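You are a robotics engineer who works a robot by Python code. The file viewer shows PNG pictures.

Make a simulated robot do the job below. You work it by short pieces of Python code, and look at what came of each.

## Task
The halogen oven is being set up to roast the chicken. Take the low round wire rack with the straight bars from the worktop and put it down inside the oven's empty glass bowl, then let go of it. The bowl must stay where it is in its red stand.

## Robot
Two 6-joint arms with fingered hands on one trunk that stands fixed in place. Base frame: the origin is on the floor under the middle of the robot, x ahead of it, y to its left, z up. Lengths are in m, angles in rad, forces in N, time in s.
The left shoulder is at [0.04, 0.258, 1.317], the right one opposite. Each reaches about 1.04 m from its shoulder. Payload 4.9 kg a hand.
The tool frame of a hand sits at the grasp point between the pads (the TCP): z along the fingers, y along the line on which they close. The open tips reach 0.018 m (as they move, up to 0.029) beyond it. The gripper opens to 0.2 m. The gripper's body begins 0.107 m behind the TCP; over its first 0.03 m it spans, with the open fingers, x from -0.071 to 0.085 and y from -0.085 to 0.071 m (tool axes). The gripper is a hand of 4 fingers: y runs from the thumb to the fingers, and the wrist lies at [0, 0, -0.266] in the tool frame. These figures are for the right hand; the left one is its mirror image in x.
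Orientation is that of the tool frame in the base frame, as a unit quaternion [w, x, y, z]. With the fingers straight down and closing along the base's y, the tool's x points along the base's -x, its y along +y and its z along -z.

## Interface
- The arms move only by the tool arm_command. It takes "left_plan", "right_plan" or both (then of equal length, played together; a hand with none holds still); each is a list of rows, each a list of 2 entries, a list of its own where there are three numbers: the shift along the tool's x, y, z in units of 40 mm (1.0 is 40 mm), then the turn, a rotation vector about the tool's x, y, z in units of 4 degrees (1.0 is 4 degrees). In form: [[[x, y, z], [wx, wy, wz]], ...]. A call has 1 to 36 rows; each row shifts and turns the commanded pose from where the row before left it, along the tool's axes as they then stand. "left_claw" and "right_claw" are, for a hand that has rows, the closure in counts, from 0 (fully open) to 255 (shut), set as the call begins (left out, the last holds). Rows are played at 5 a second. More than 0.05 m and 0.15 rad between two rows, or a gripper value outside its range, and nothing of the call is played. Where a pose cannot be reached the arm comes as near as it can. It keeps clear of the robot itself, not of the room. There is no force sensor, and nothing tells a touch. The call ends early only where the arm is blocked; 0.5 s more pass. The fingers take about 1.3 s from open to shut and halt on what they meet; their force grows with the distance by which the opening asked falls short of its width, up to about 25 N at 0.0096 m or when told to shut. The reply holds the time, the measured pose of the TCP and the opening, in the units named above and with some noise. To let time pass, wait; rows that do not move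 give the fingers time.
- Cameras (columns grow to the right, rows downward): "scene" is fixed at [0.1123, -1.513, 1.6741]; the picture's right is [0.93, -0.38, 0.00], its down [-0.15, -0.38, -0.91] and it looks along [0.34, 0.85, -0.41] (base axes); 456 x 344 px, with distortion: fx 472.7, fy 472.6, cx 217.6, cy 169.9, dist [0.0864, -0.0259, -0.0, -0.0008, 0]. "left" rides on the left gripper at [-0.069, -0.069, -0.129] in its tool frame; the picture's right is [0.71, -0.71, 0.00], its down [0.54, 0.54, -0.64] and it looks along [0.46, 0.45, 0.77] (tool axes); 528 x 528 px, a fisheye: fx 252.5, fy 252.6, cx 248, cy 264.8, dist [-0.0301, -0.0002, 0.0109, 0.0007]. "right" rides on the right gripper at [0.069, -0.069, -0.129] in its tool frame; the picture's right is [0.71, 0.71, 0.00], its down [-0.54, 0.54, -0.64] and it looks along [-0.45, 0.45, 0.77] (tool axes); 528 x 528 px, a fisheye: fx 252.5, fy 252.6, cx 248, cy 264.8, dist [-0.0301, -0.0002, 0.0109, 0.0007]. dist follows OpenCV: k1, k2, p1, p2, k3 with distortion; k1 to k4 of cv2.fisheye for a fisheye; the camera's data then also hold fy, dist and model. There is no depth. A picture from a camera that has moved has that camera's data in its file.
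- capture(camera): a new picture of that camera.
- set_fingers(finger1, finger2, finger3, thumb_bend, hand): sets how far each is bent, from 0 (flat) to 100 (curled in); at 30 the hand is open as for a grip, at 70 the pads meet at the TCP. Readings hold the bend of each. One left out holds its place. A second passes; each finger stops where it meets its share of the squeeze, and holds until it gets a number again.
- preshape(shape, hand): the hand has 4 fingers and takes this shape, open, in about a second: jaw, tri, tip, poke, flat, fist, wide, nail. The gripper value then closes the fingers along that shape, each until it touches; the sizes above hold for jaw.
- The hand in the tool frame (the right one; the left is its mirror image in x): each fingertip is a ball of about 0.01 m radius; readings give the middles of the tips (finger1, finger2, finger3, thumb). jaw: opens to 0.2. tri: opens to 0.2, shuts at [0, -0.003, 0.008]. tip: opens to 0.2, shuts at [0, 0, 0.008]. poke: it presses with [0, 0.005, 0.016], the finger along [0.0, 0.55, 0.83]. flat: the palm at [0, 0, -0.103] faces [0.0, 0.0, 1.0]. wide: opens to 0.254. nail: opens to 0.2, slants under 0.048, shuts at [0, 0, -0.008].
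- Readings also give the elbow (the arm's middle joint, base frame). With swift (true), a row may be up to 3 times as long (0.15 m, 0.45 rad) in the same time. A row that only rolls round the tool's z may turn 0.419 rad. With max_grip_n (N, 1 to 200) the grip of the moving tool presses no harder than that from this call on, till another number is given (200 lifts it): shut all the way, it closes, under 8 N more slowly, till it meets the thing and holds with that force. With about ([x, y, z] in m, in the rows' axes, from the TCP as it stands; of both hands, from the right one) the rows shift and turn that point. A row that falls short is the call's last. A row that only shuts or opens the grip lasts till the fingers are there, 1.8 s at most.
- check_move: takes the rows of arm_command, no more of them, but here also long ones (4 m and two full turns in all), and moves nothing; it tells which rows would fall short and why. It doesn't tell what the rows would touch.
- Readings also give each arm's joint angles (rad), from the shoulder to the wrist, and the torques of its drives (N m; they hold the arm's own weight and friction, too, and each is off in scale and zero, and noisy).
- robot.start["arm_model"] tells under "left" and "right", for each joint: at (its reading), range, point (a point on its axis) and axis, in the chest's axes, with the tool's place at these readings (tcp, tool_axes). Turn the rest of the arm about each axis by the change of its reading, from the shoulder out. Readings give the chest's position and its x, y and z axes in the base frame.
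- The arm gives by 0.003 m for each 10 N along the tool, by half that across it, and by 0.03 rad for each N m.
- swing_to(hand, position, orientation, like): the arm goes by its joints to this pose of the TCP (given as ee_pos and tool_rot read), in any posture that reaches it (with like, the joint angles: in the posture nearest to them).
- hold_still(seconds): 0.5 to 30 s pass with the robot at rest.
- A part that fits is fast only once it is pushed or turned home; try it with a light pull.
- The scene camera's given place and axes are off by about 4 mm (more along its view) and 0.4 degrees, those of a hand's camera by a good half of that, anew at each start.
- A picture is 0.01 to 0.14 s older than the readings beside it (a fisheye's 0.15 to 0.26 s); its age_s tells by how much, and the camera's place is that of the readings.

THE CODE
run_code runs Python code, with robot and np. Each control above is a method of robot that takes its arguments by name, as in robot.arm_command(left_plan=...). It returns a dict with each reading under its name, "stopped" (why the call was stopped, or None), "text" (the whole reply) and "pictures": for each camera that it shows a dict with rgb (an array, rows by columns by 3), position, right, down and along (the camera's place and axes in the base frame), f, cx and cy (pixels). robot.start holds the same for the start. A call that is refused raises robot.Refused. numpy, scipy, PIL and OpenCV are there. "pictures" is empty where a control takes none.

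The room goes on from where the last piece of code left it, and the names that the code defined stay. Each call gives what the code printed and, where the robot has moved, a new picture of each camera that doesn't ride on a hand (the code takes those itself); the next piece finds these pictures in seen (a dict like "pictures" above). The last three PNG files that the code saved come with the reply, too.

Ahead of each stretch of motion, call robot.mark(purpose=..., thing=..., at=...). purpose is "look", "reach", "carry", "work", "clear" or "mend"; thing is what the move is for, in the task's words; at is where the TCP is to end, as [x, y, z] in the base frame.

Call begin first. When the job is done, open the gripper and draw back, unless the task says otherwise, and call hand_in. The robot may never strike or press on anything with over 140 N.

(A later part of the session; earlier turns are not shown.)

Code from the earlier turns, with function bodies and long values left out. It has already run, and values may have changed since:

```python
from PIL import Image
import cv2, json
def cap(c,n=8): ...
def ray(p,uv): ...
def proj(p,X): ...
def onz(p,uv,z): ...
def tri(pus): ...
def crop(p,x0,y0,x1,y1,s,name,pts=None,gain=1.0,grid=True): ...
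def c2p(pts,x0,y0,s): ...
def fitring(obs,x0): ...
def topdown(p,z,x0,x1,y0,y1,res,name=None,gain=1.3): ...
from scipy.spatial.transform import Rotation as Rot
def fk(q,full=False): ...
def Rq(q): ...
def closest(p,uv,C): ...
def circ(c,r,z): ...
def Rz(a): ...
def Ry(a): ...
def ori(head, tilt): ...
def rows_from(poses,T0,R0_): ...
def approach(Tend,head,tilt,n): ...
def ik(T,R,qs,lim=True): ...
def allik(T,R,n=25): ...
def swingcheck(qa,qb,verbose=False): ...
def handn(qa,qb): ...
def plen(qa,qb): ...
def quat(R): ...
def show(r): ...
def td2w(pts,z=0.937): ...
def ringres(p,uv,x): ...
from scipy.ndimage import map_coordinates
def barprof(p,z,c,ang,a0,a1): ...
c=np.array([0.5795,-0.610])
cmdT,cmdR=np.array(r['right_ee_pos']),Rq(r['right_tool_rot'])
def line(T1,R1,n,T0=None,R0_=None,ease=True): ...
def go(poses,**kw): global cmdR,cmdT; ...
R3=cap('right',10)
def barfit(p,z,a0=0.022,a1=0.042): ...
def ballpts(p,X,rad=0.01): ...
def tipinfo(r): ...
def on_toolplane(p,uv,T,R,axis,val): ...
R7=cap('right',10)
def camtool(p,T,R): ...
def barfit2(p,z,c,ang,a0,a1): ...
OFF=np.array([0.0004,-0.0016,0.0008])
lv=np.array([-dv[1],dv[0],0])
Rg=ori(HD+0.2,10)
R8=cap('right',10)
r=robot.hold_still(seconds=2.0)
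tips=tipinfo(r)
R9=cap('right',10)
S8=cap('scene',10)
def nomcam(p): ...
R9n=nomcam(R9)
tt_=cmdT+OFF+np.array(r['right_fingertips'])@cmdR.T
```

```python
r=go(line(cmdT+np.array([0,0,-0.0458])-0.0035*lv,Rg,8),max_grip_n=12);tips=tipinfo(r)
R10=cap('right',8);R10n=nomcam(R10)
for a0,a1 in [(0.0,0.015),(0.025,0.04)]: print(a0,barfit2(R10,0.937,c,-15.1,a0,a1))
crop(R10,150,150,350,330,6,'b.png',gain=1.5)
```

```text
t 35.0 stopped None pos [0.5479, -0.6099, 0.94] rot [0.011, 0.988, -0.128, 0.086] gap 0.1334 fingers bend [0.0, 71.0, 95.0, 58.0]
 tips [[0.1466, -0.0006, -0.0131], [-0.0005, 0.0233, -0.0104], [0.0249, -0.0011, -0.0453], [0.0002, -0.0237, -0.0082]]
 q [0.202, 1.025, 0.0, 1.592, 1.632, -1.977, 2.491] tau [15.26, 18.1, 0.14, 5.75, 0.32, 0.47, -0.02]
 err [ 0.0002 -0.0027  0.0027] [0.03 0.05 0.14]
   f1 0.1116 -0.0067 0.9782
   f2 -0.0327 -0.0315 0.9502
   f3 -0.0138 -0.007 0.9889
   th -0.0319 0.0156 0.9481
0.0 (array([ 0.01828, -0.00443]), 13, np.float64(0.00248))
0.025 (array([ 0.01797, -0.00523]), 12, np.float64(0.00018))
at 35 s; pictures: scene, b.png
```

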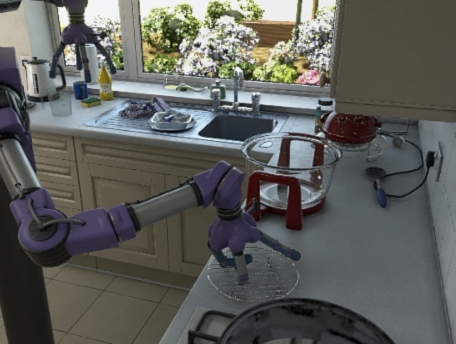

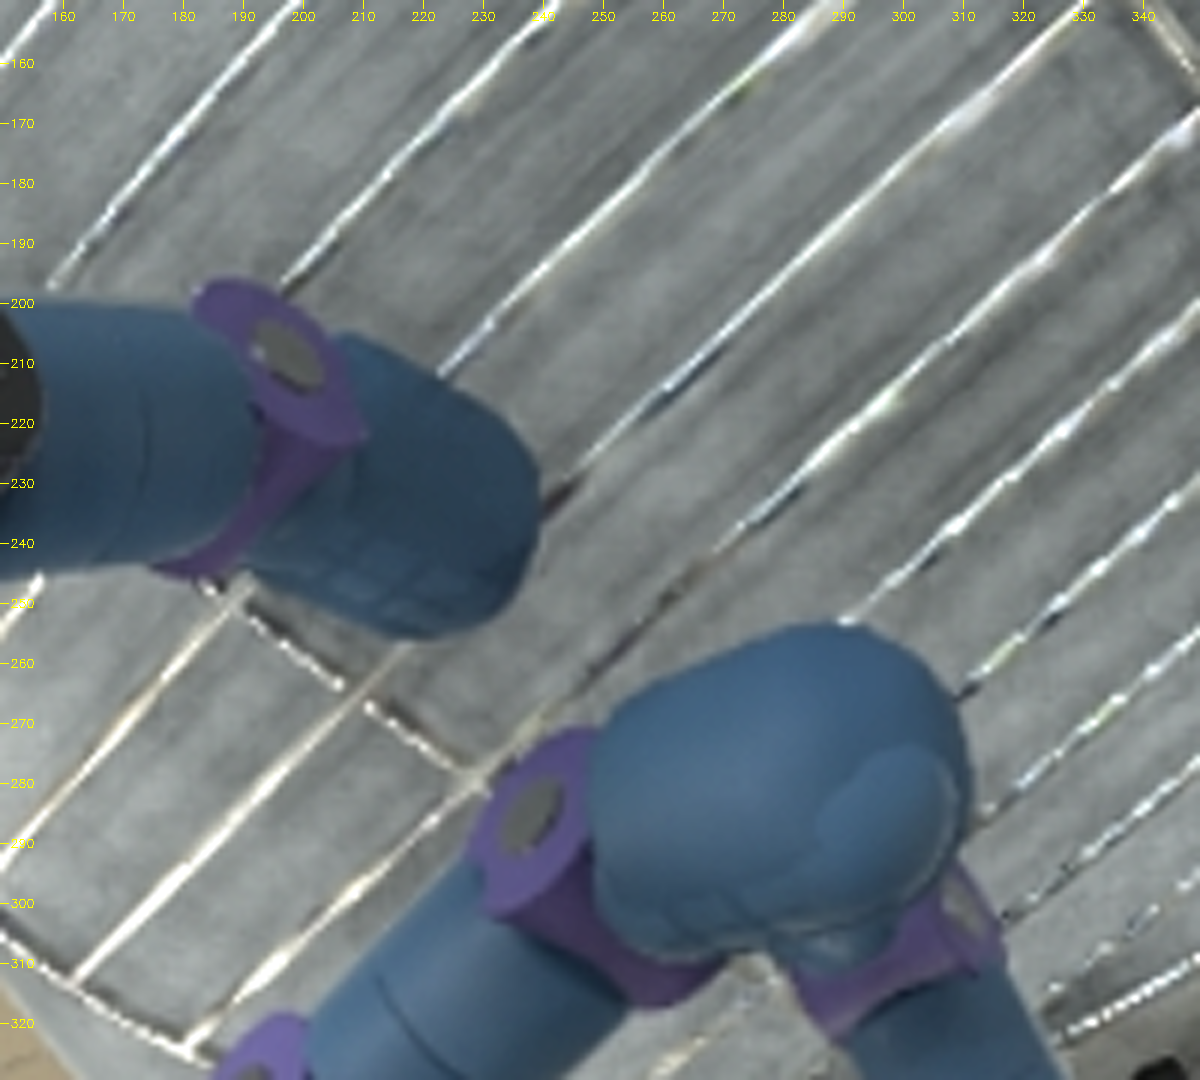

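```python
r=robot.set_fingers(finger2=82,hand='right');show(r);tips=tipinfo(r)
R11=cap('right',3);crop(R11,150,150,350,330,5,'a.png',gain=1.5);print(barfit2(R11,0.937,c,-15.1,0.025,0.04))
r=robot.hold_still(seconds=1.0);show(r);tips=tipinfo(r)
R11=cap('right',6);print(barfit2(R11,0.937,c,-15.1,0.025,0.04))
crop(R11,150,150,350,330,5,'b.png',gain=1.5)
```

```text
t 36.2 stopped None pos [0.5484, -0.6096, 0.9393] rot [0.01, 0.988, -0.128, 0.086] gap 0.1333 fingers bend [0.0, 73.0, 95.0, 58.0]
 tips [[0.1466, -0.0006, -0.0131], [-0.0002, 0.016, -0.0097], [0.0249, -0.0011, -0.0453], [0.0002, -0.0237, -0.0082]]
 q [0.201, 1.025, 0.0, 1.59, 1.632, -1.972, 2.487] tau [16.77, 20.19, -0.2, 6.43, 0.16, 0.33, -0.09]
   f1 0.112 -0.0063 0.9775
   f2 -0.0319 -0.0237 0.9488
   f3 -0.0134 -0.0066 0.9882
   th -0.0315 0.016 0.9475
(array([ 0.01805, -0.00445]), 13, np.float64(0.00157))
t 37.2 stopped None pos [0.5483, -0.6096, 0.9391] rot [0.009, 0.988, -0.128, 0.086] gap 0.1333 fingers bend [0.0, 74.0, 95.0, 58.0]
 tips [[0.1466, -0.0006, -0.0131], [-0.0005, 0.0144, -0.0102], [0.0249, -0.0011, -0.0453], [-0.0001, -0.023, -0.0088]]
 q [0.201, 1.025, 0.0, 1.588, 1.634, -1.97, 2.487] tau [17.45, 20.53, 0.04, 6.23, -0.04, 0.11, -0.02]
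   f1 0.1119 -0.0064 0.9773
   f2 -0.0324 -0.0222 0.949
   f3 -0.0135 -0.0067 0.988
   th -0.032 0.0152 0.9478
(array([ 0.01802, -0.00465]), 12, np.float64(0.00014))
at 37 s; pictures: scene, a.png, b.png
```

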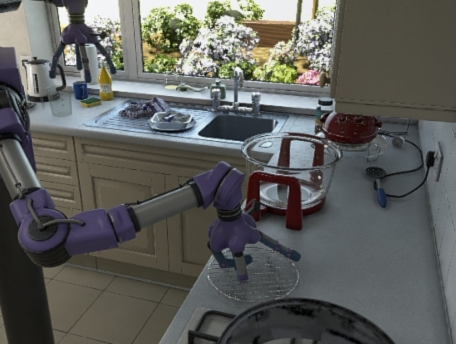

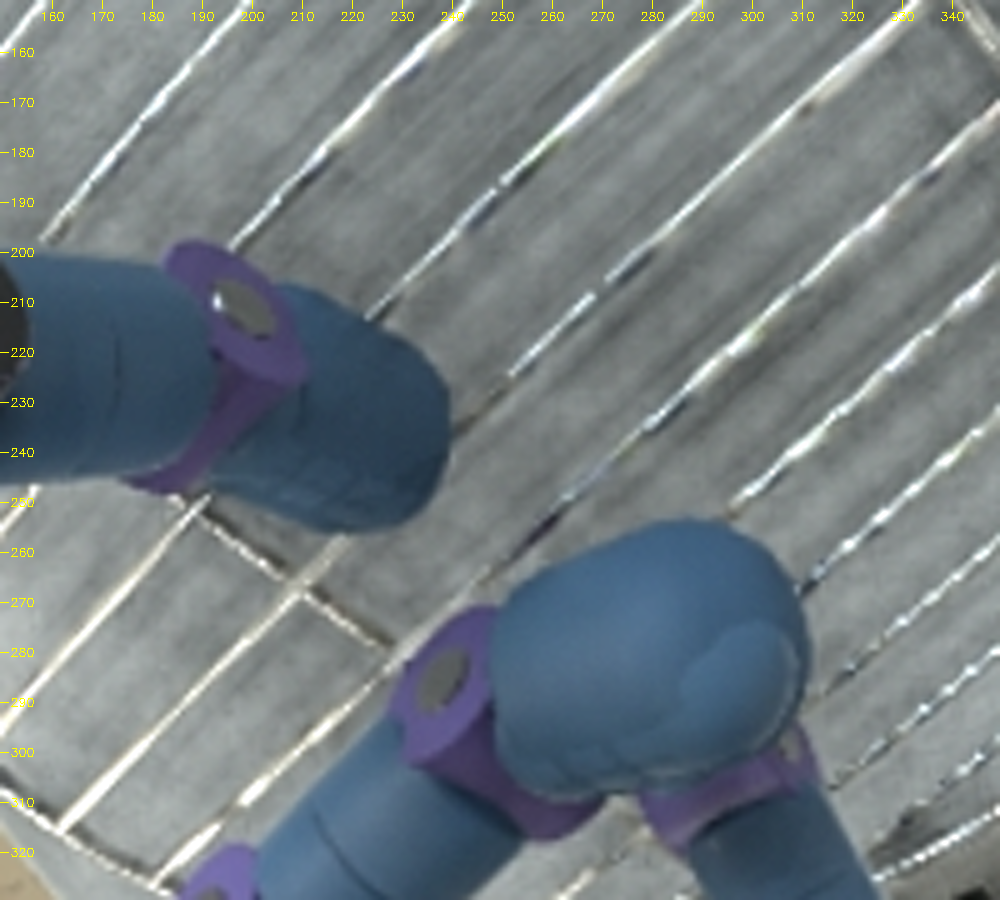

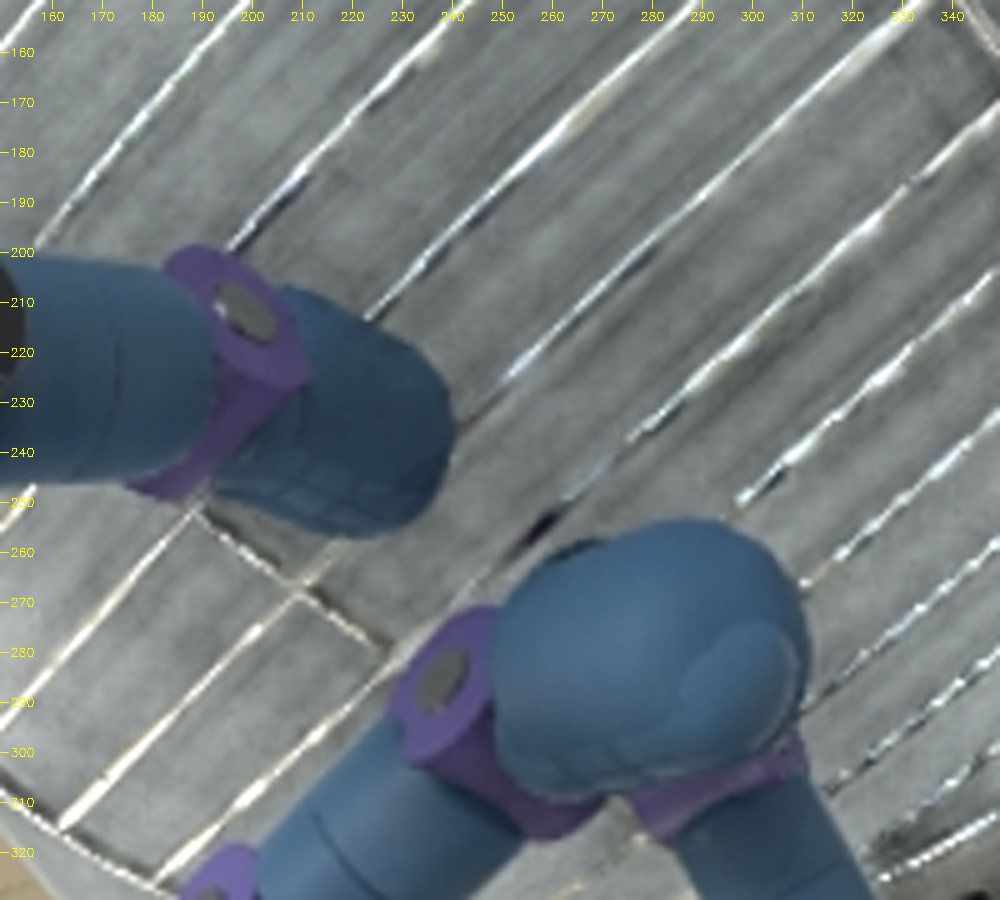

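```python
r=go(line(cmdT+np.array([0,0,-0.0028]),Rg,3));tips=tipinfo(r)
r=robot.hold_still(seconds=1.0);show(r);tips=tipinfo(r)
R12=cap('right',6);print(barfit2(R12,0.937,c,-15.1,0.025,0.04))
crop(R12,150,150,350,330,5,'b.png',gain=1.5)
```

```text
t 38.2 stopped None pos [0.5483, -0.611, 0.9372] rot [0.007, 0.988, -0.129, 0.087] gap 0.1331 fingers bend [0.0, 74.0, 95.0, 59.0]
 tips [[0.1466, -0.0006, -0.0131], [0.0002, 0.0129, -0.01], [0.0249, -0.0011, -0.0453], [0.0002, -0.0243, -0.01]]
 q [0.199, 1.025, 0.0, 1.588, 1.632, -1.967, 2.484] tau [15.16, 19.11, -0.16, 5.61, -0.08, 0.1, -0.1]
 err [ 0.0006 -0.0038  0.0027] [ 0.48 -0.13  0.07]
   f1 0.1122 -0.0082 0.9756
   f2 -0.0313 -0.0221 0.947
   f3 -0.0132 -0.0083 0.9861
   th -0.0315 0.0151 0.9473
t 39.2 stopped None pos [0.5477, -0.6092, 0.9363] rot [0.009, 0.988, -0.129, 0.087] gap 0.1332 fingers bend [0.0, 75.0, 95.0, 59.0]
 tips [[0.1466, -0.0006, -0.0131], [0.001, 0.0114, -0.0099], [0.0249, -0.0011, -0.0453], [0.0, -0.023, -0.0097]]
 q [0.199, 1.025, 0.0, 1.588, 1.632, -1.967, 2.484] tau [15.25, 18.09, 0.16, 6.17, 0.46, 0.54, -0.09]
   f1 0.1112 -0.0065 0.9747
   f2 -0.0316 -0.019 0.9462
   f3 -0.0143 -0.0066 0.9852
   th -0.0327 0.0154 0.946
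(array([ 0.01826, -0.00488]), 11, np.float64(0.00176))
at 39 s; pictures: scene, b.png
```

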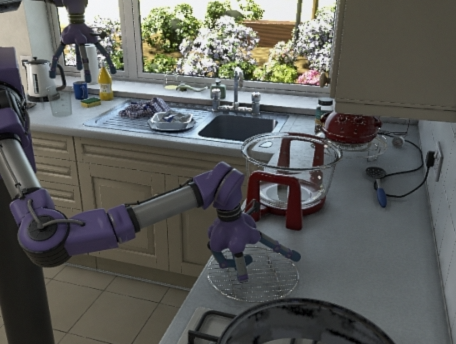

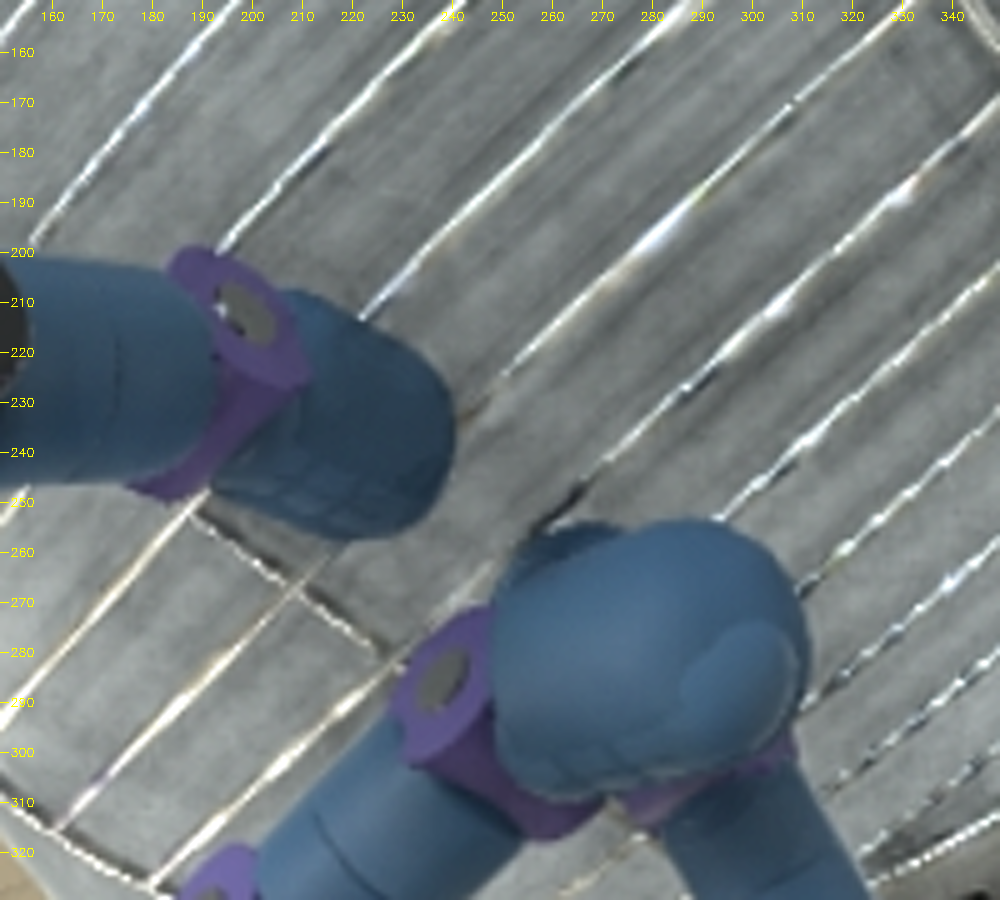

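```python
r=go(line(cmdT+np.array([0,0,0.0005])-0.004*lv,Rg,4),max_grip_n=25);tips=tipinfo(r)
r=robot.hold_still(seconds=1.0);show(r);tips=tipinfo(r)
R13=cap('right',6);print(barfit2(R13,0.937,c,-15.1,0.025,0.04))
crop(R13,150,150,350,330,5,'b.png',gain=1.5)
```

```text
t 40.4 stopped None pos [0.5475, -0.6115, 0.9372] rot [0.009, 0.988, -0.128, 0.087] gap 0.1333 fingers bend [0.0, 75.0, 95.0, 58.0]
 tips [[0.1466, -0.0006, -0.0131], [0.0017, 0.0085, -0.0101], [0.0249, -0.0011, -0.0453], [0.0005, -0.0249, -0.0074]]
 q [0.195, 1.033, 0.0, 1.585, 1.635, -1.958, 2.477] tau [15.93, 19.49, -0.18, 5.5, -0.34, -0.23, -0.03]
 err [ 0.0009 -0.0005  0.0022] [ 0.24 -0.1   0.16]
   f1 0.1116 -0.0085 0.9756
   f2 -0.0305 -0.0183 0.9474
   f3 -0.0139 -0.0088 0.9861
   th -0.0315 0.0151 0.9447
t 41.4 stopped None pos [0.5474, -0.6119, 0.9376] rot [0.009, 0.988, -0.128, 0.087] gap 0.1334 fingers bend [0.0, 75.0, 95.0, 58.0]
 tips [[0.1466, -0.0006, -0.0131], [0.0007, 0.008, -0.0084], [0.0249, -0.0011, -0.0453], [0.0004, -0.0245, -0.0086]]
 q [0.195, 1.033, 0.0, 1.587, 1.635, -1.96, 2.478] tau [15.26, 18.67, -0.1, 5.48, -0.19, -0.07, -0.04]
   f1 0.1116 -0.0089 0.976
   f2 -0.0312 -0.0182 0.946
   f3 -0.0139 -0.0092 0.9865
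   th -0.0318 0.0143 0.9462
(array([ 0.01827, -0.00535]), 9, np.float64(0.00142))
at 41 s; pictures: scene, b.png
```

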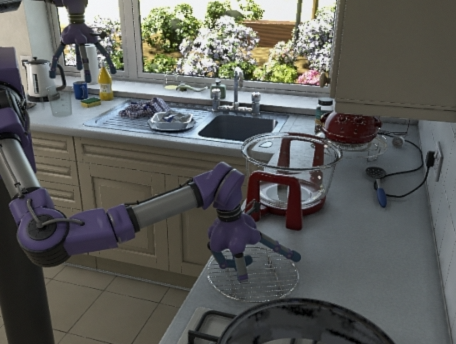

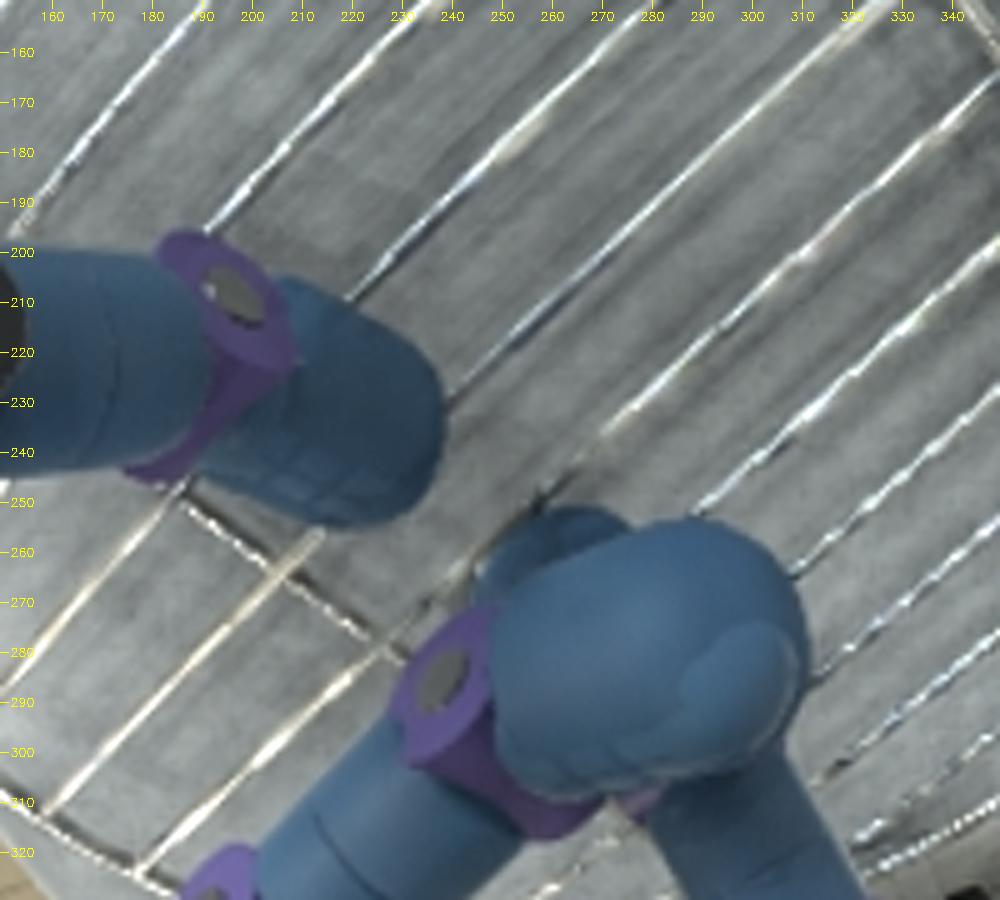

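```python
r=go(line(cmdT+np.array([0,0,0.0025]),Rg,3));tips=tipinfo(r)
r=robot.hold_still(seconds=1.0);show(r);tips=tipinfo(r)
R14=cap('right',6);print(barfit2(R14,0.937,c,-15.1,0.025,0.04))
crop(R14,150,150,350,330,5,'b.png',gain=1.5)
```

```text
t 42.4 stopped None pos [0.5461, -0.6129, 0.939] rot [0.009, 0.988, -0.128, 0.086] gap 0.1333 fingers bend [0.0, 75.0, 95.0, 58.0]
 tips [[0.1466, -0.0006, -0.0131], [0.0007, 0.008, -0.0084], [0.0249, -0.0011, -0.0453], [-0.0005, -0.0236, -0.0082]]
 q [0.197, 1.033, 0.0, 1.583, 1.635, -1.962, 2.477] tau [16.49, 19.27, -0.09, 6.71, 0.1, 0.18, -0.02]
 err [-0.0005 -0.0019  0.0015] [0.26 0.02 0.16]
   f1 0.1107 -0.0102 0.9772
   f2 -0.0322 -0.0195 0.9474
   f3 -0.0148 -0.0105 0.9879
   th -0.0335 0.0121 0.9471
t 43.4 stopped None pos [0.546, -0.6131, 0.9392] rot [0.01, 0.988, -0.129, 0.086] gap 0.1333 fingers bend [0.0, 75.0, 95.0, 57.0]
 tips [[0.1466, -0.0006, -0.0131], [0.001, 0.0074, -0.0078], [0.0249, -0.0011, -0.0453], [-0.0005, -0.0236, -0.0082]]
 q [0.197, 1.035, 0.0, 1.585, 1.637, -1.962, 2.478] tau [16.55, 19.21, -0.08, 6.54, 0.39, 0.39, -0.07]
   f1 0.1106 -0.0106 0.9774
   f2 -0.0319 -0.0191 0.947
   f3 -0.0148 -0.0107 0.9881
   th -0.0335 0.0119 0.9472
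(array([ 0.01824, -0.00399]), 15, np.float64(0.0028))
at 43 s; pictures: scene, b.png
```

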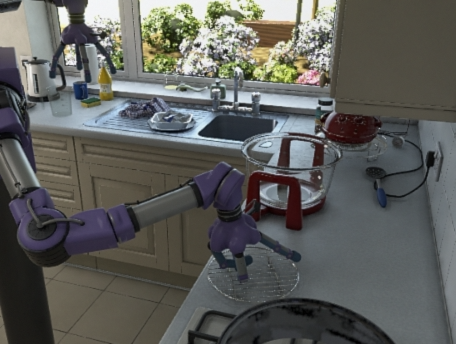

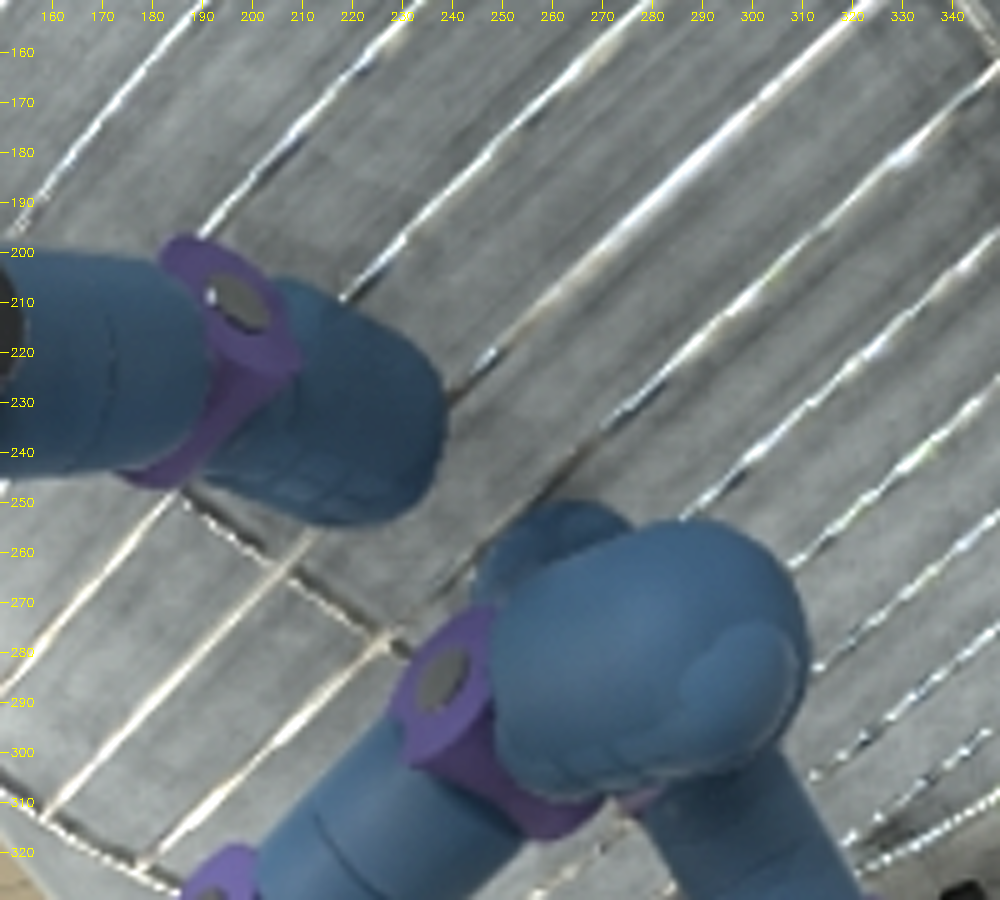

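```python
r=go(line(cmdT+np.array([0,0,0.0003])-0.0045*lv,Rg,8,ease=False));tips=tipinfo(r)
r=robot.hold_still(seconds=1.5);show(r);tips=tipinfo(r)
R15=cap('right',6);print(barfit2(R15,0.937,c,-15.1,0.025,0.04))
crop(R15,150,150,350,330,5,'b.png',gain=1.5)
```

```text
t 45.1 stopped None pos [0.5465, -0.6164, 0.9398] rot [0.007, 0.988, -0.127, 0.087] gap 0.1337 fingers bend [0.0, 75.0, 95.0, 57.0]
 tips [[0.1466, -0.0006, -0.0131], [0.0008, 0.006, -0.0078], [0.0249, -0.0011, -0.0453], [0.0, -0.026, -0.0077]]
 q [0.192, 1.044, 0.0, 1.58, 1.642, -1.95, 2.468] tau [14.6, 20.0, -0.1, 4.75, -0.44, -0.27, -0.09]
 err [ 0.001 -0.001  0.002] [ 0.46 -0.12  0.29]
   f1 0.1119 -0.0133 0.9782
   f2 -0.0307 -0.0208 0.9476
   f3 -0.0135 -0.0139 0.9887
   th -0.0318 0.0111 0.9476
t 46.6 stopped None pos [0.5464, -0.6165, 0.9398] rot [0.007, 0.988, -0.128, 0.087] gap 0.1339 fingers bend [0.0, 75.0, 95.0, 57.0]
 tips [[0.1466, -0.0006, -0.0131], [0.0004, 0.0061, -0.0086], [0.0249, -0.0011, -0.0453], [0.0001, -0.0259, -0.0071]]
 q [0.192, 1.045, 0.0, 1.58, 1.642, -1.95, 2.468] tau [15.3, 20.03, -0.05, 4.85, -0.31, -0.3, -0.05]
   f1 0.1118 -0.0137 0.9782
   f2 -0.0313 -0.0211 0.9483
   f3 -0.0136 -0.0141 0.9887
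   th -0.0316 0.0109 0.947
(array([ 0.01803, -0.00324]), 8, np.float64(0.00485))
at 47 s; pictures: scene, b.png
```

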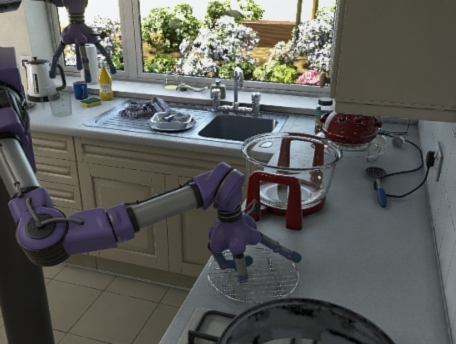

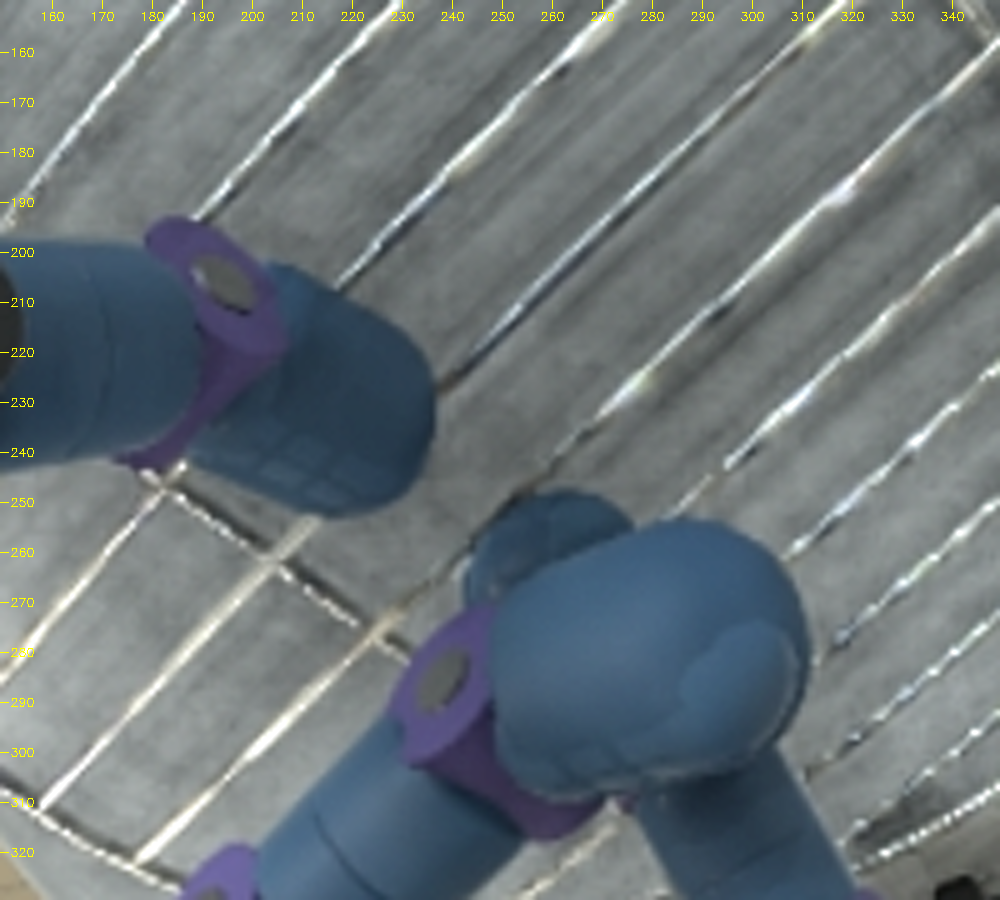

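```python
robot.mark(purpose='carry',thing='low round wire rack',at=[0.855,-0.254,0.98])
r=go(line(cmdT+np.array([0,0,0.015]),Rg,8,ease=False));tips=tipinfo(r)
R16=cap('right',6)
crop(R16,150,150,350,330,5,'b.png',gain=1.5)
S6=cap('scene',6);S6['cx']-=1.2
crop(S6,200,215,310,305,10,'a.png',pts=[((255,0,0),proj(S6,circ(c-0.004*lv[:2],0.115,0.938))[::2])],gain=1.5)
```

```text
t 48.5 stopped None pos [0.5456, -0.618, 0.9519] rot [0.009, 0.988, -0.128, 0.087] gap 0.1335 fingers bend [0.0, 75.0, 95.0, 58.0]
 tips [[0.1466, -0.0006, -0.0131], [0.0003, 0.0049, -0.0058], [0.0249, -0.0011, -0.0453], [0.0001, -0.0244, -0.0083]]
 q [0.204, 1.063, 0.0, 1.588, 1.67, -1.974, 2.487] tau [18.11, 21.51, -0.09, 5.92, 0.01, 0.31, -0.08]
 err [ 0.0001 -0.0026 -0.0009] [ 0.24 -0.1   0.16]
   f1 0.1114 -0.0152 0.9903
   f2 -0.0313 -0.0215 0.9576
   f3 -0.014 -0.0156 1.0008
   th -0.0321 0.0078 0.9602
at 49 s; pictures: scene, b.png, a.png
```

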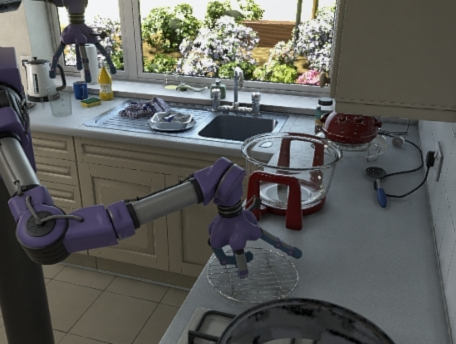

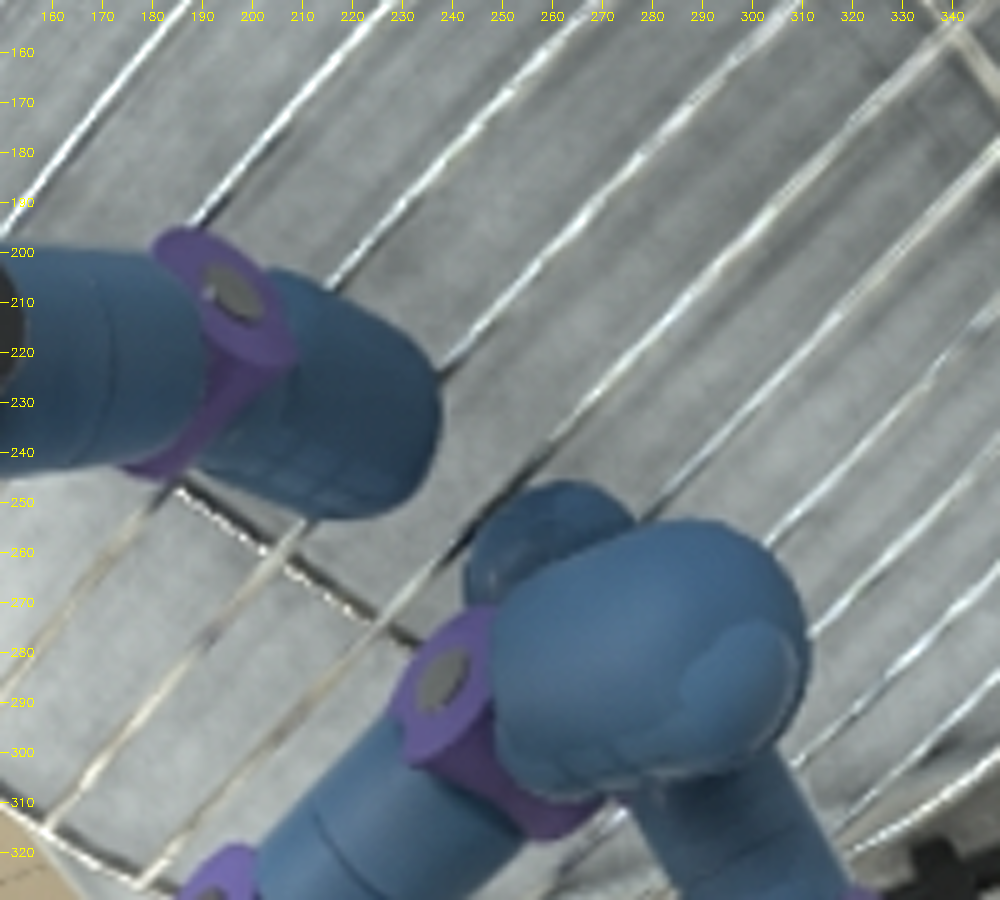

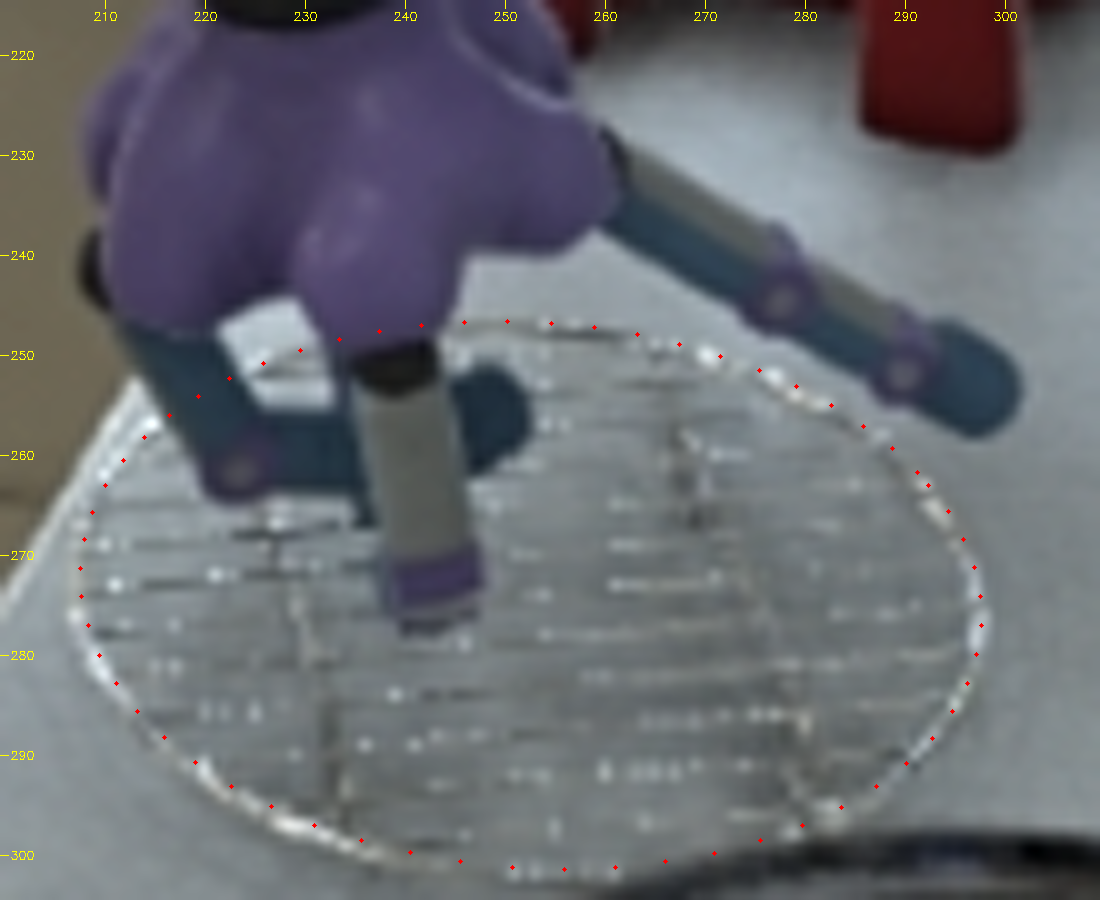

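```python
from scipy.ndimage import gaussian_filter
from scipy.optimize import minimize
def rackpts(n=40):
    P=[]
    for k in range(-6,6):
        b=(k+.5)*0.018;L=np.sqrt(0.113**2-b*b);a=np.arange(-L,L,0.003);P+=[(x,b,0) for x in a]
    for t in np.linspace(0,2*np.pi,300,endpoint=False): P.append((0.115*np.cos(t),0.115*np.sin(t),0))
    for a in (-0.057,0.057): P+=[(a,y,-0.002) for y in np.arange(-0.097,0.097,0.003)]
    return np.array(P)
RP=rackpts()
def rackX(x): return x[:3]+RP@Rot.from_euler('ZYX',x[3:],degrees=True).as_matrix().T
def ridge(p,s):
    im=p['rgb'].astype(float);g=im.mean(2)
    hp=np.abs(gaussian_filter(g,0.6)-gaussian_filter(g,2.0))*0+np.clip(gaussian_filter(g,0.6)-gaussian_filter(g,2.5),-5,25)
    sat=(im[...,2]-im[...,0])
    m=cv2.dilate(((sat>16)|(g<45)).astype(np.uint8),np.ones((7,7),np.uint8))>0
    hp[m]=0;return gaussian_filter(hp,s)
def fitrack(p,x0,scales=(2.0,1.0,0.4)):
    x=np.array(x0,float);sc=np.array([.001,.001,.001,.5,.5,.5])
    for s in scales:
        M=ridge(p,s)
        def f(d):
            uv=proj(p,rackX(x+d*sc));return -map_coordinates(M,[uv[:,1],uv[:,0]],order=1).mean()
        o=minimize(f,np.zeros(6),method='Nelder-Mead',options=dict(initial_simplex=np.vstack([np.zeros(6),2*np.eye(6)]),maxfev=900,xatol=.03,fatol=1e-4));x=x+o.x*sc
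    return x,-o.fun
def showfit(p,x,name):
    im=cv2.resize(p['rgb'],None,fx=2.4,fy=2.4,interpolation=cv2.INTER_CUBIC)
    for u,v in proj(p,rackX(x))[::2]: cv2.circle(im,(int((u+.5)*2.4),int((v+.5)*2.4)),1,(255,0,0),-1)
    Image.fromarray(im[:950]).save(name)
x0=[0.5785,-0.6145,0.937,-15,0,0]
for nm,p in [('R7',R7),('R9',R9),('R10',R10),('R13',R13),('R15',R15)]:
    x,s=fitrack(p,x0);print(nm,x.round(4),round(s,2))
best=None
for z,pit in [(0.937,0),(0.941,3),(0.945,6),(0.948,0)]:
    x,s=fitrack(R16,[0.578,-0.617,z,-15,pit,0]);print('R16',x.round(4),round(s,2))
    if best is None or s>best[1]: best=(x,s)
showfit(R16,best[0],'a.png')
```

```text
R7 [  0.5808  -0.6154   0.9387 -15.44     0.6357   0.4412] 10.99
R9 [  0.5804  -0.6157   0.9382 -15.519    0.5323   0.606 ] 11.3
R10 [  0.5806  -0.6156   0.9375 -15.5079   0.4644   0.3364] 9.53
R13 [  0.5799  -0.6152   0.9392 -15.2672   0.5085   0.2585] 9.43
R15 [  0.5796  -0.6164   0.9387 -14.8381   0.7001   0.3762] 9.31
R16 [  0.5802  -0.62     0.9441 -14.3918   5.7435   0.4456] 8.48
R16 [  0.5802  -0.62     0.9441 -14.3923   5.7531   0.4438] 8.48
R16 [  0.5802  -0.62     0.944  -14.3899   5.7457   0.4381] 8.48
R16 [  0.5802  -0.62     0.944  -14.3872   5.7416   0.4324] 8.48
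at 49 s; pictures: a.png
```

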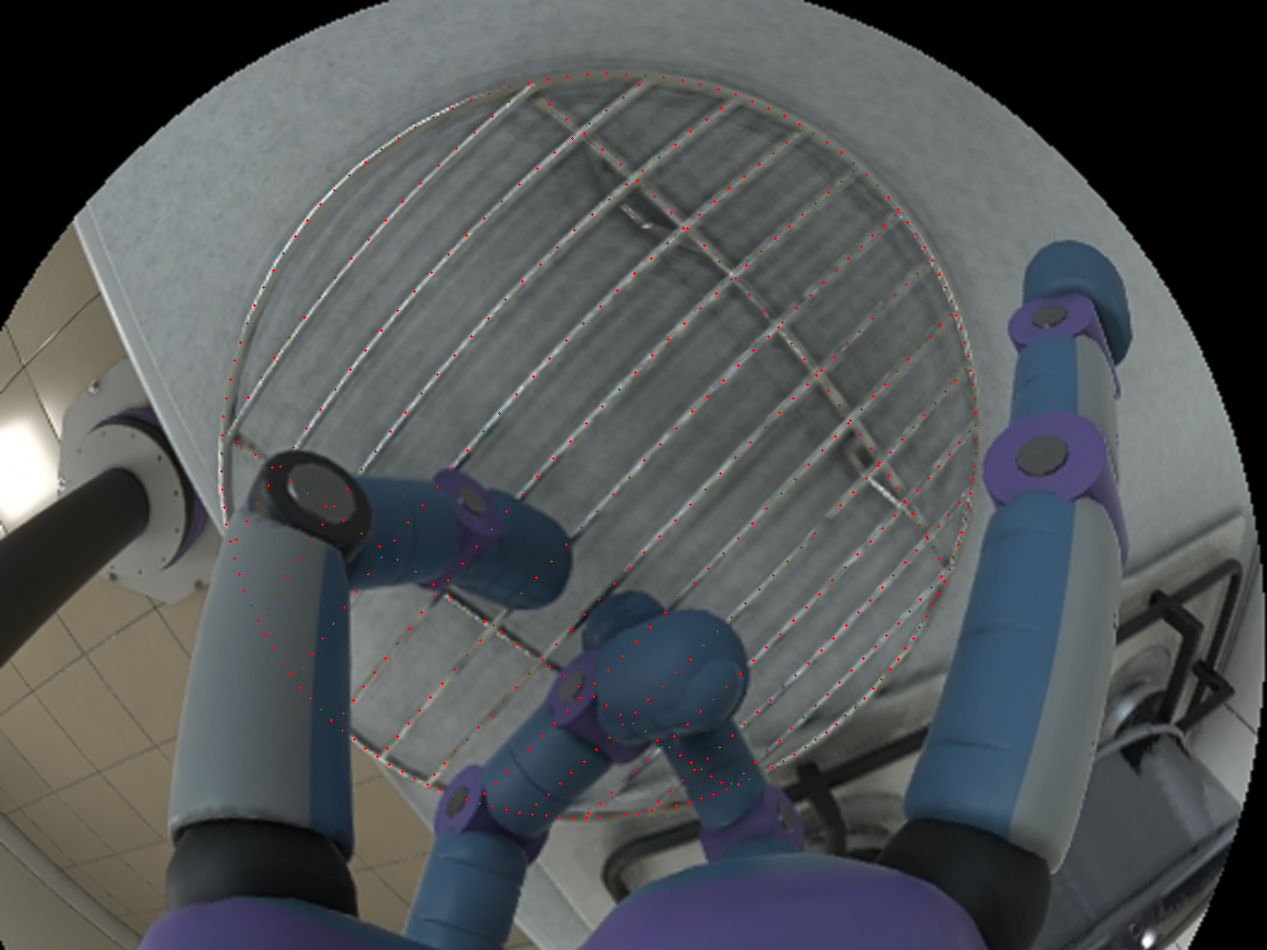

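```python
xr=best[0]
def look(r,name='a.png',n=4):
    global xr,Rk
    Rk=cap('right',n)
    T,R=np.array(r['right_ee_pos']),Rq(r['right_tool_rot'])
    cands=[xr.copy()]
    if 'rel' in globals():
        Rw=R@rel[1];cands.append(np.r_[T+R@rel[0],Rot.from_matrix(Rw).as_euler('ZYX',degrees=True)])
        for dp in (-5,5):
            for dr in (-4,0,4):
                Rn=Rw@Rot.from_euler('YX',[dp,dr],degrees=True).as_matrix();piv=np.array([-0.032,0,0])
                cands.append(np.r_[T+R@rel[0]+Rw@piv-Rn@piv,Rot.from_matrix(Rn).as_euler('ZYX',degrees=True)])
    outs=[fitrack(Rk,x) for x in cands[:2]]
    if max(o[1] for o in outs)<7.5: outs+=[fitrack(Rk,x) for x in cands[2:]]
    xr,s=max(outs,key=lambda o:o[1])
    Rr=Rot.from_euler('ZYX',xr[3:],degrees=True).as_matrix()
    globals()['rel']=(R.T@(xr[:3]-T),R.T@Rr)
    tp=T+np.array(r['right_fingertips'])@R.T;loc=(tp-xr[:3])@Rr
    print(' rack',xr.round(4),'score',round(s,2));print(' tips in rack frame f2',loc[1].round(4),'th',loc[3].round(4),'f1',loc[0].round(4))
    showfit(Rk,xr,name)
r=robot.set_fingers(finger2=84,hand='right');show(r)
r=robot.hold_still(seconds=1.0);show(r);look(r)
```

```text
t 49.9 stopped None pos [0.5456, -0.6178, 0.9518] rot [0.008, 0.988, -0.128, 0.087] gap 0.1335 fingers bend [0.0, 81.0, 95.0, 58.0]
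 tips [[0.1466, -0.0006, -0.0131], [0.0004, -0.0114, -0.0133], [0.0251, -0.0006, -0.0463], [-0.0004, -0.0265, -0.0072]]
 q [0.204, 1.063, 0.0, 1.587, 1.67, -1.974, 2.487] tau [18.06, 20.57, -0.12, 6.36, -0.07, 0.2, -0.07]
t 50.9 stopped None pos [0.5456, -0.6178, 0.9517] rot [0.008, 0.988, -0.128, 0.087] gap 0.1337 fingers bend [0.0, 81.0, 95.0, 58.0]
 tips [[0.1466, -0.0006, -0.0131], [0.0004, -0.0114, -0.0133], [0.0251, -0.0006, -0.0463], [-0.0004, -0.0265, -0.0072]]
 q [0.204, 1.063, 0.0, 1.587, 1.67, -1.974, 2.487] tau [17.87, 21.24, -0.03, 6.29, -0.05, 0.19, -0.03]
 rack [  0.5785  -0.6188   0.938  -14.4634   0.7469   0.4375] score 10.03
 tips in rack frame f2 [-0.0343  0.0043  0.0264] th [-0.0339  0.0194  0.0203] f1 [ 0.1093 -0.0071  0.0535]
at 51 s; pictures: scene, a.png
```

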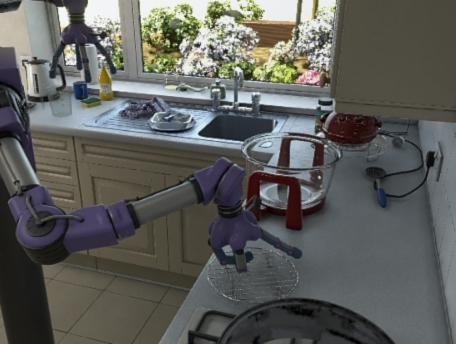

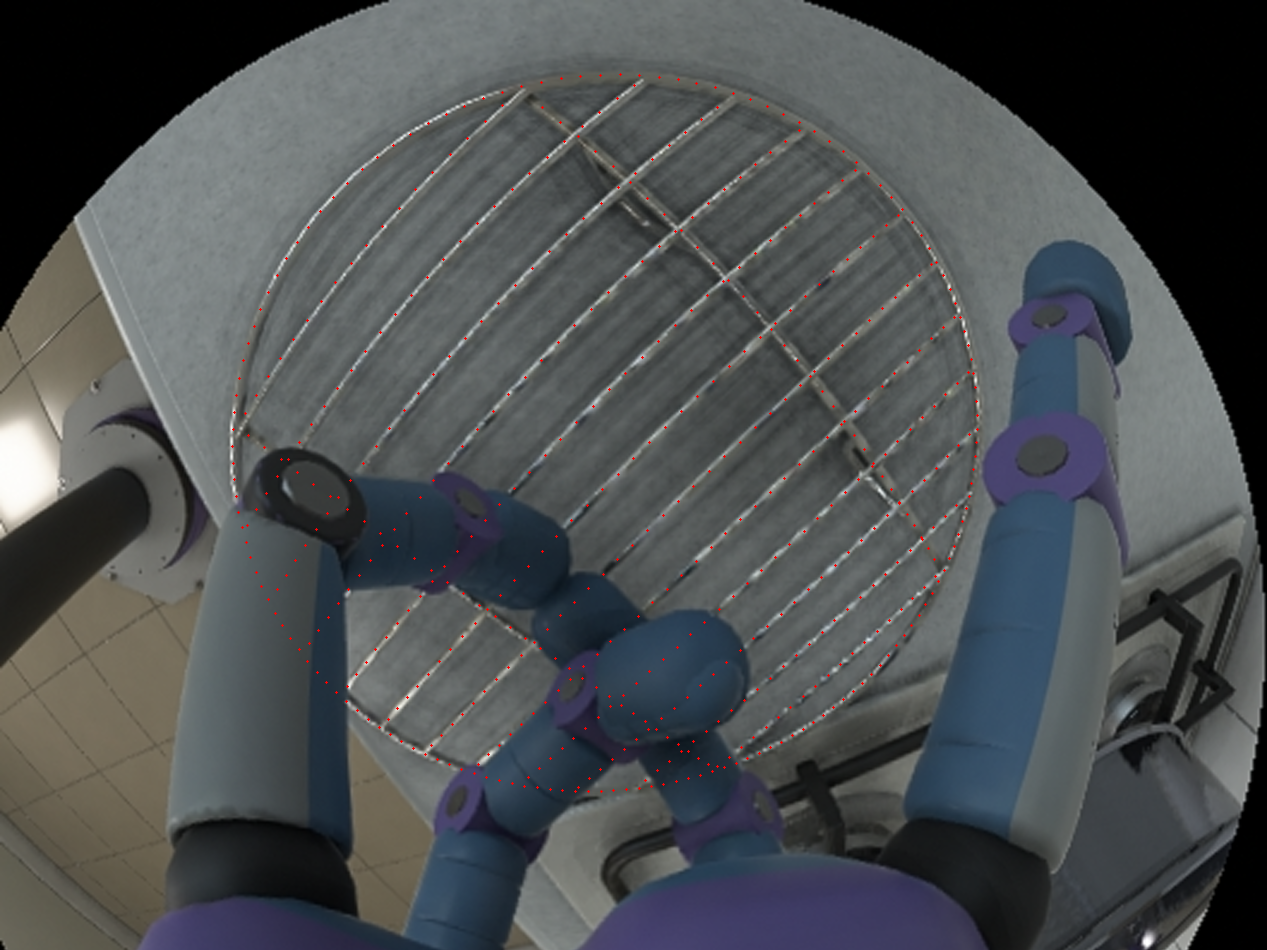

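```python
camT=dict(R3);camT['position']=np.array([0.069,-0.069,-0.129]);camT['right']=np.array([0.7071,0.7071,0]);camT['down']=np.array([-0.5417,0.5417,-0.6428]);camT['along']=np.array([-0.4545,0.4545,0.766])
def onpl(uv,axis,val): return on_toolplane(camT,uv,np.zeros(3),np.eye(3),axis,val)
def slant(nm,uv,axis,val,tip,radax):
    J=onpl(uv,axis,val);d=np.array(tip)-J;dr=-d[radax]*np.sign(J[radax]);print(nm,J,'len',np.hypot(dr,d[2]).round(4),'slant',np.degrees(np.arctan2(dr,d[2])).round(1))
for v in (0.0085,0.0095,0.0105):
    print(v)
    slant('f3 b66',(201.3,287.7),1,-v,(-0.0209,0,0.008),0)
    slant('f3 b85',(228.3,278),1,-v,(0.0171,0,-0.021),0)
    slant('f1 b50',(345,174.7),1,-v,(0.061,0,0.0081),0)
    slant('th b52',(174.3,189.7),0,v,(0,-0.0552,0.0093),1)
    slant('f2 b52',(325.5,310.5),0,v,(0,0.0554,0.0081),1)
    slant('th nail',(197.5,207.5),0,v,(0,-0.0237,-0.0082),1)
    slant('f2 nail',(309.5,301),0,v,(0,0.0234,-0.0079),1)
    slant('th loaded',(183.8,195.5),0,v,(0,-0.0507,0.0122),1)
crop(Rk,180,180,340,330,7,'a.png',gain=1.7)
```

```text
0.0085
f3 b66 [-0.0348 -0.0085 -0.0139] len 0.0259 slant 32.4
f3 b85 [-0.0072 -0.0085 -0.0254] len 0.0247 slant 79.7
f1 b50 [ 0.0761 -0.0085 -0.015 ] len 0.0276 slant 33.2
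th b52 [ 0.0085 -0.0616 -0.0123] len 0.0225 slant 16.5
f2 b52 [ 0.0085  0.0751 -0.0108] len 0.0273 slant 46.2
th nail [ 0.0085 -0.0459 -0.0119] len 0.0225 slant 80.5
f2 nail [ 0.0085  0.0516 -0.0153] len 0.0292 slant 75.3
th loaded [ 0.0085 -0.0556 -0.0108] len 0.0235 slant 12.0
0.0095
f3 b66 [-0.033  -0.0095 -0.0158] len 0.0267 slant 26.9
f3 b85 [-0.0059 -0.0095 -0.0271] len 0.0238 slant 75.1
f1 b50 [ 0.076  -0.0095 -0.0168] len 0.0291 slant 31.1
th b52 [ 0.0095 -0.0617 -0.0142] len 0.0244 slant 15.5
f2 b52 [ 0.0095  0.0727 -0.0128] len 0.0271 slant 39.6
th nail [ 0.0095 -0.0463 -0.0138] len 0.0233 slant 76.1
f2 nail [ 0.0095  0.0496 -0.0172] len 0.0278 slant 70.5
th loaded [ 0.0095 -0.0558 -0.0128] len 0.0255 slant 11.5
0.0105
f3 b66 [-0.0313 -0.0105 -0.0177] len 0.0277 slant 22.0
f3 b85 [-0.0046 -0.0105 -0.0288] len 0.0231 slant 70.2
f1 b50 [ 0.0758 -0.0105 -0.0187] len 0.0306 slant 28.9
th b52 [ 0.0105 -0.0618 -0.0162] len 0.0263 slant 14.5
f2 b52 [ 0.0105  0.0703 -0.0147] len 0.0272 slant 33.2
th nail [ 0.0105 -0.0466 -0.0158] len 0.0241 slant 71.6
f2 nail [ 0.0105  0.0476 -0.019 ] len 0.0266 slant 65.4
th loaded [ 0.0105 -0.056  -0.0147] len 0.0274 slant 11.1
at 51 s; pictures: a.png
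```

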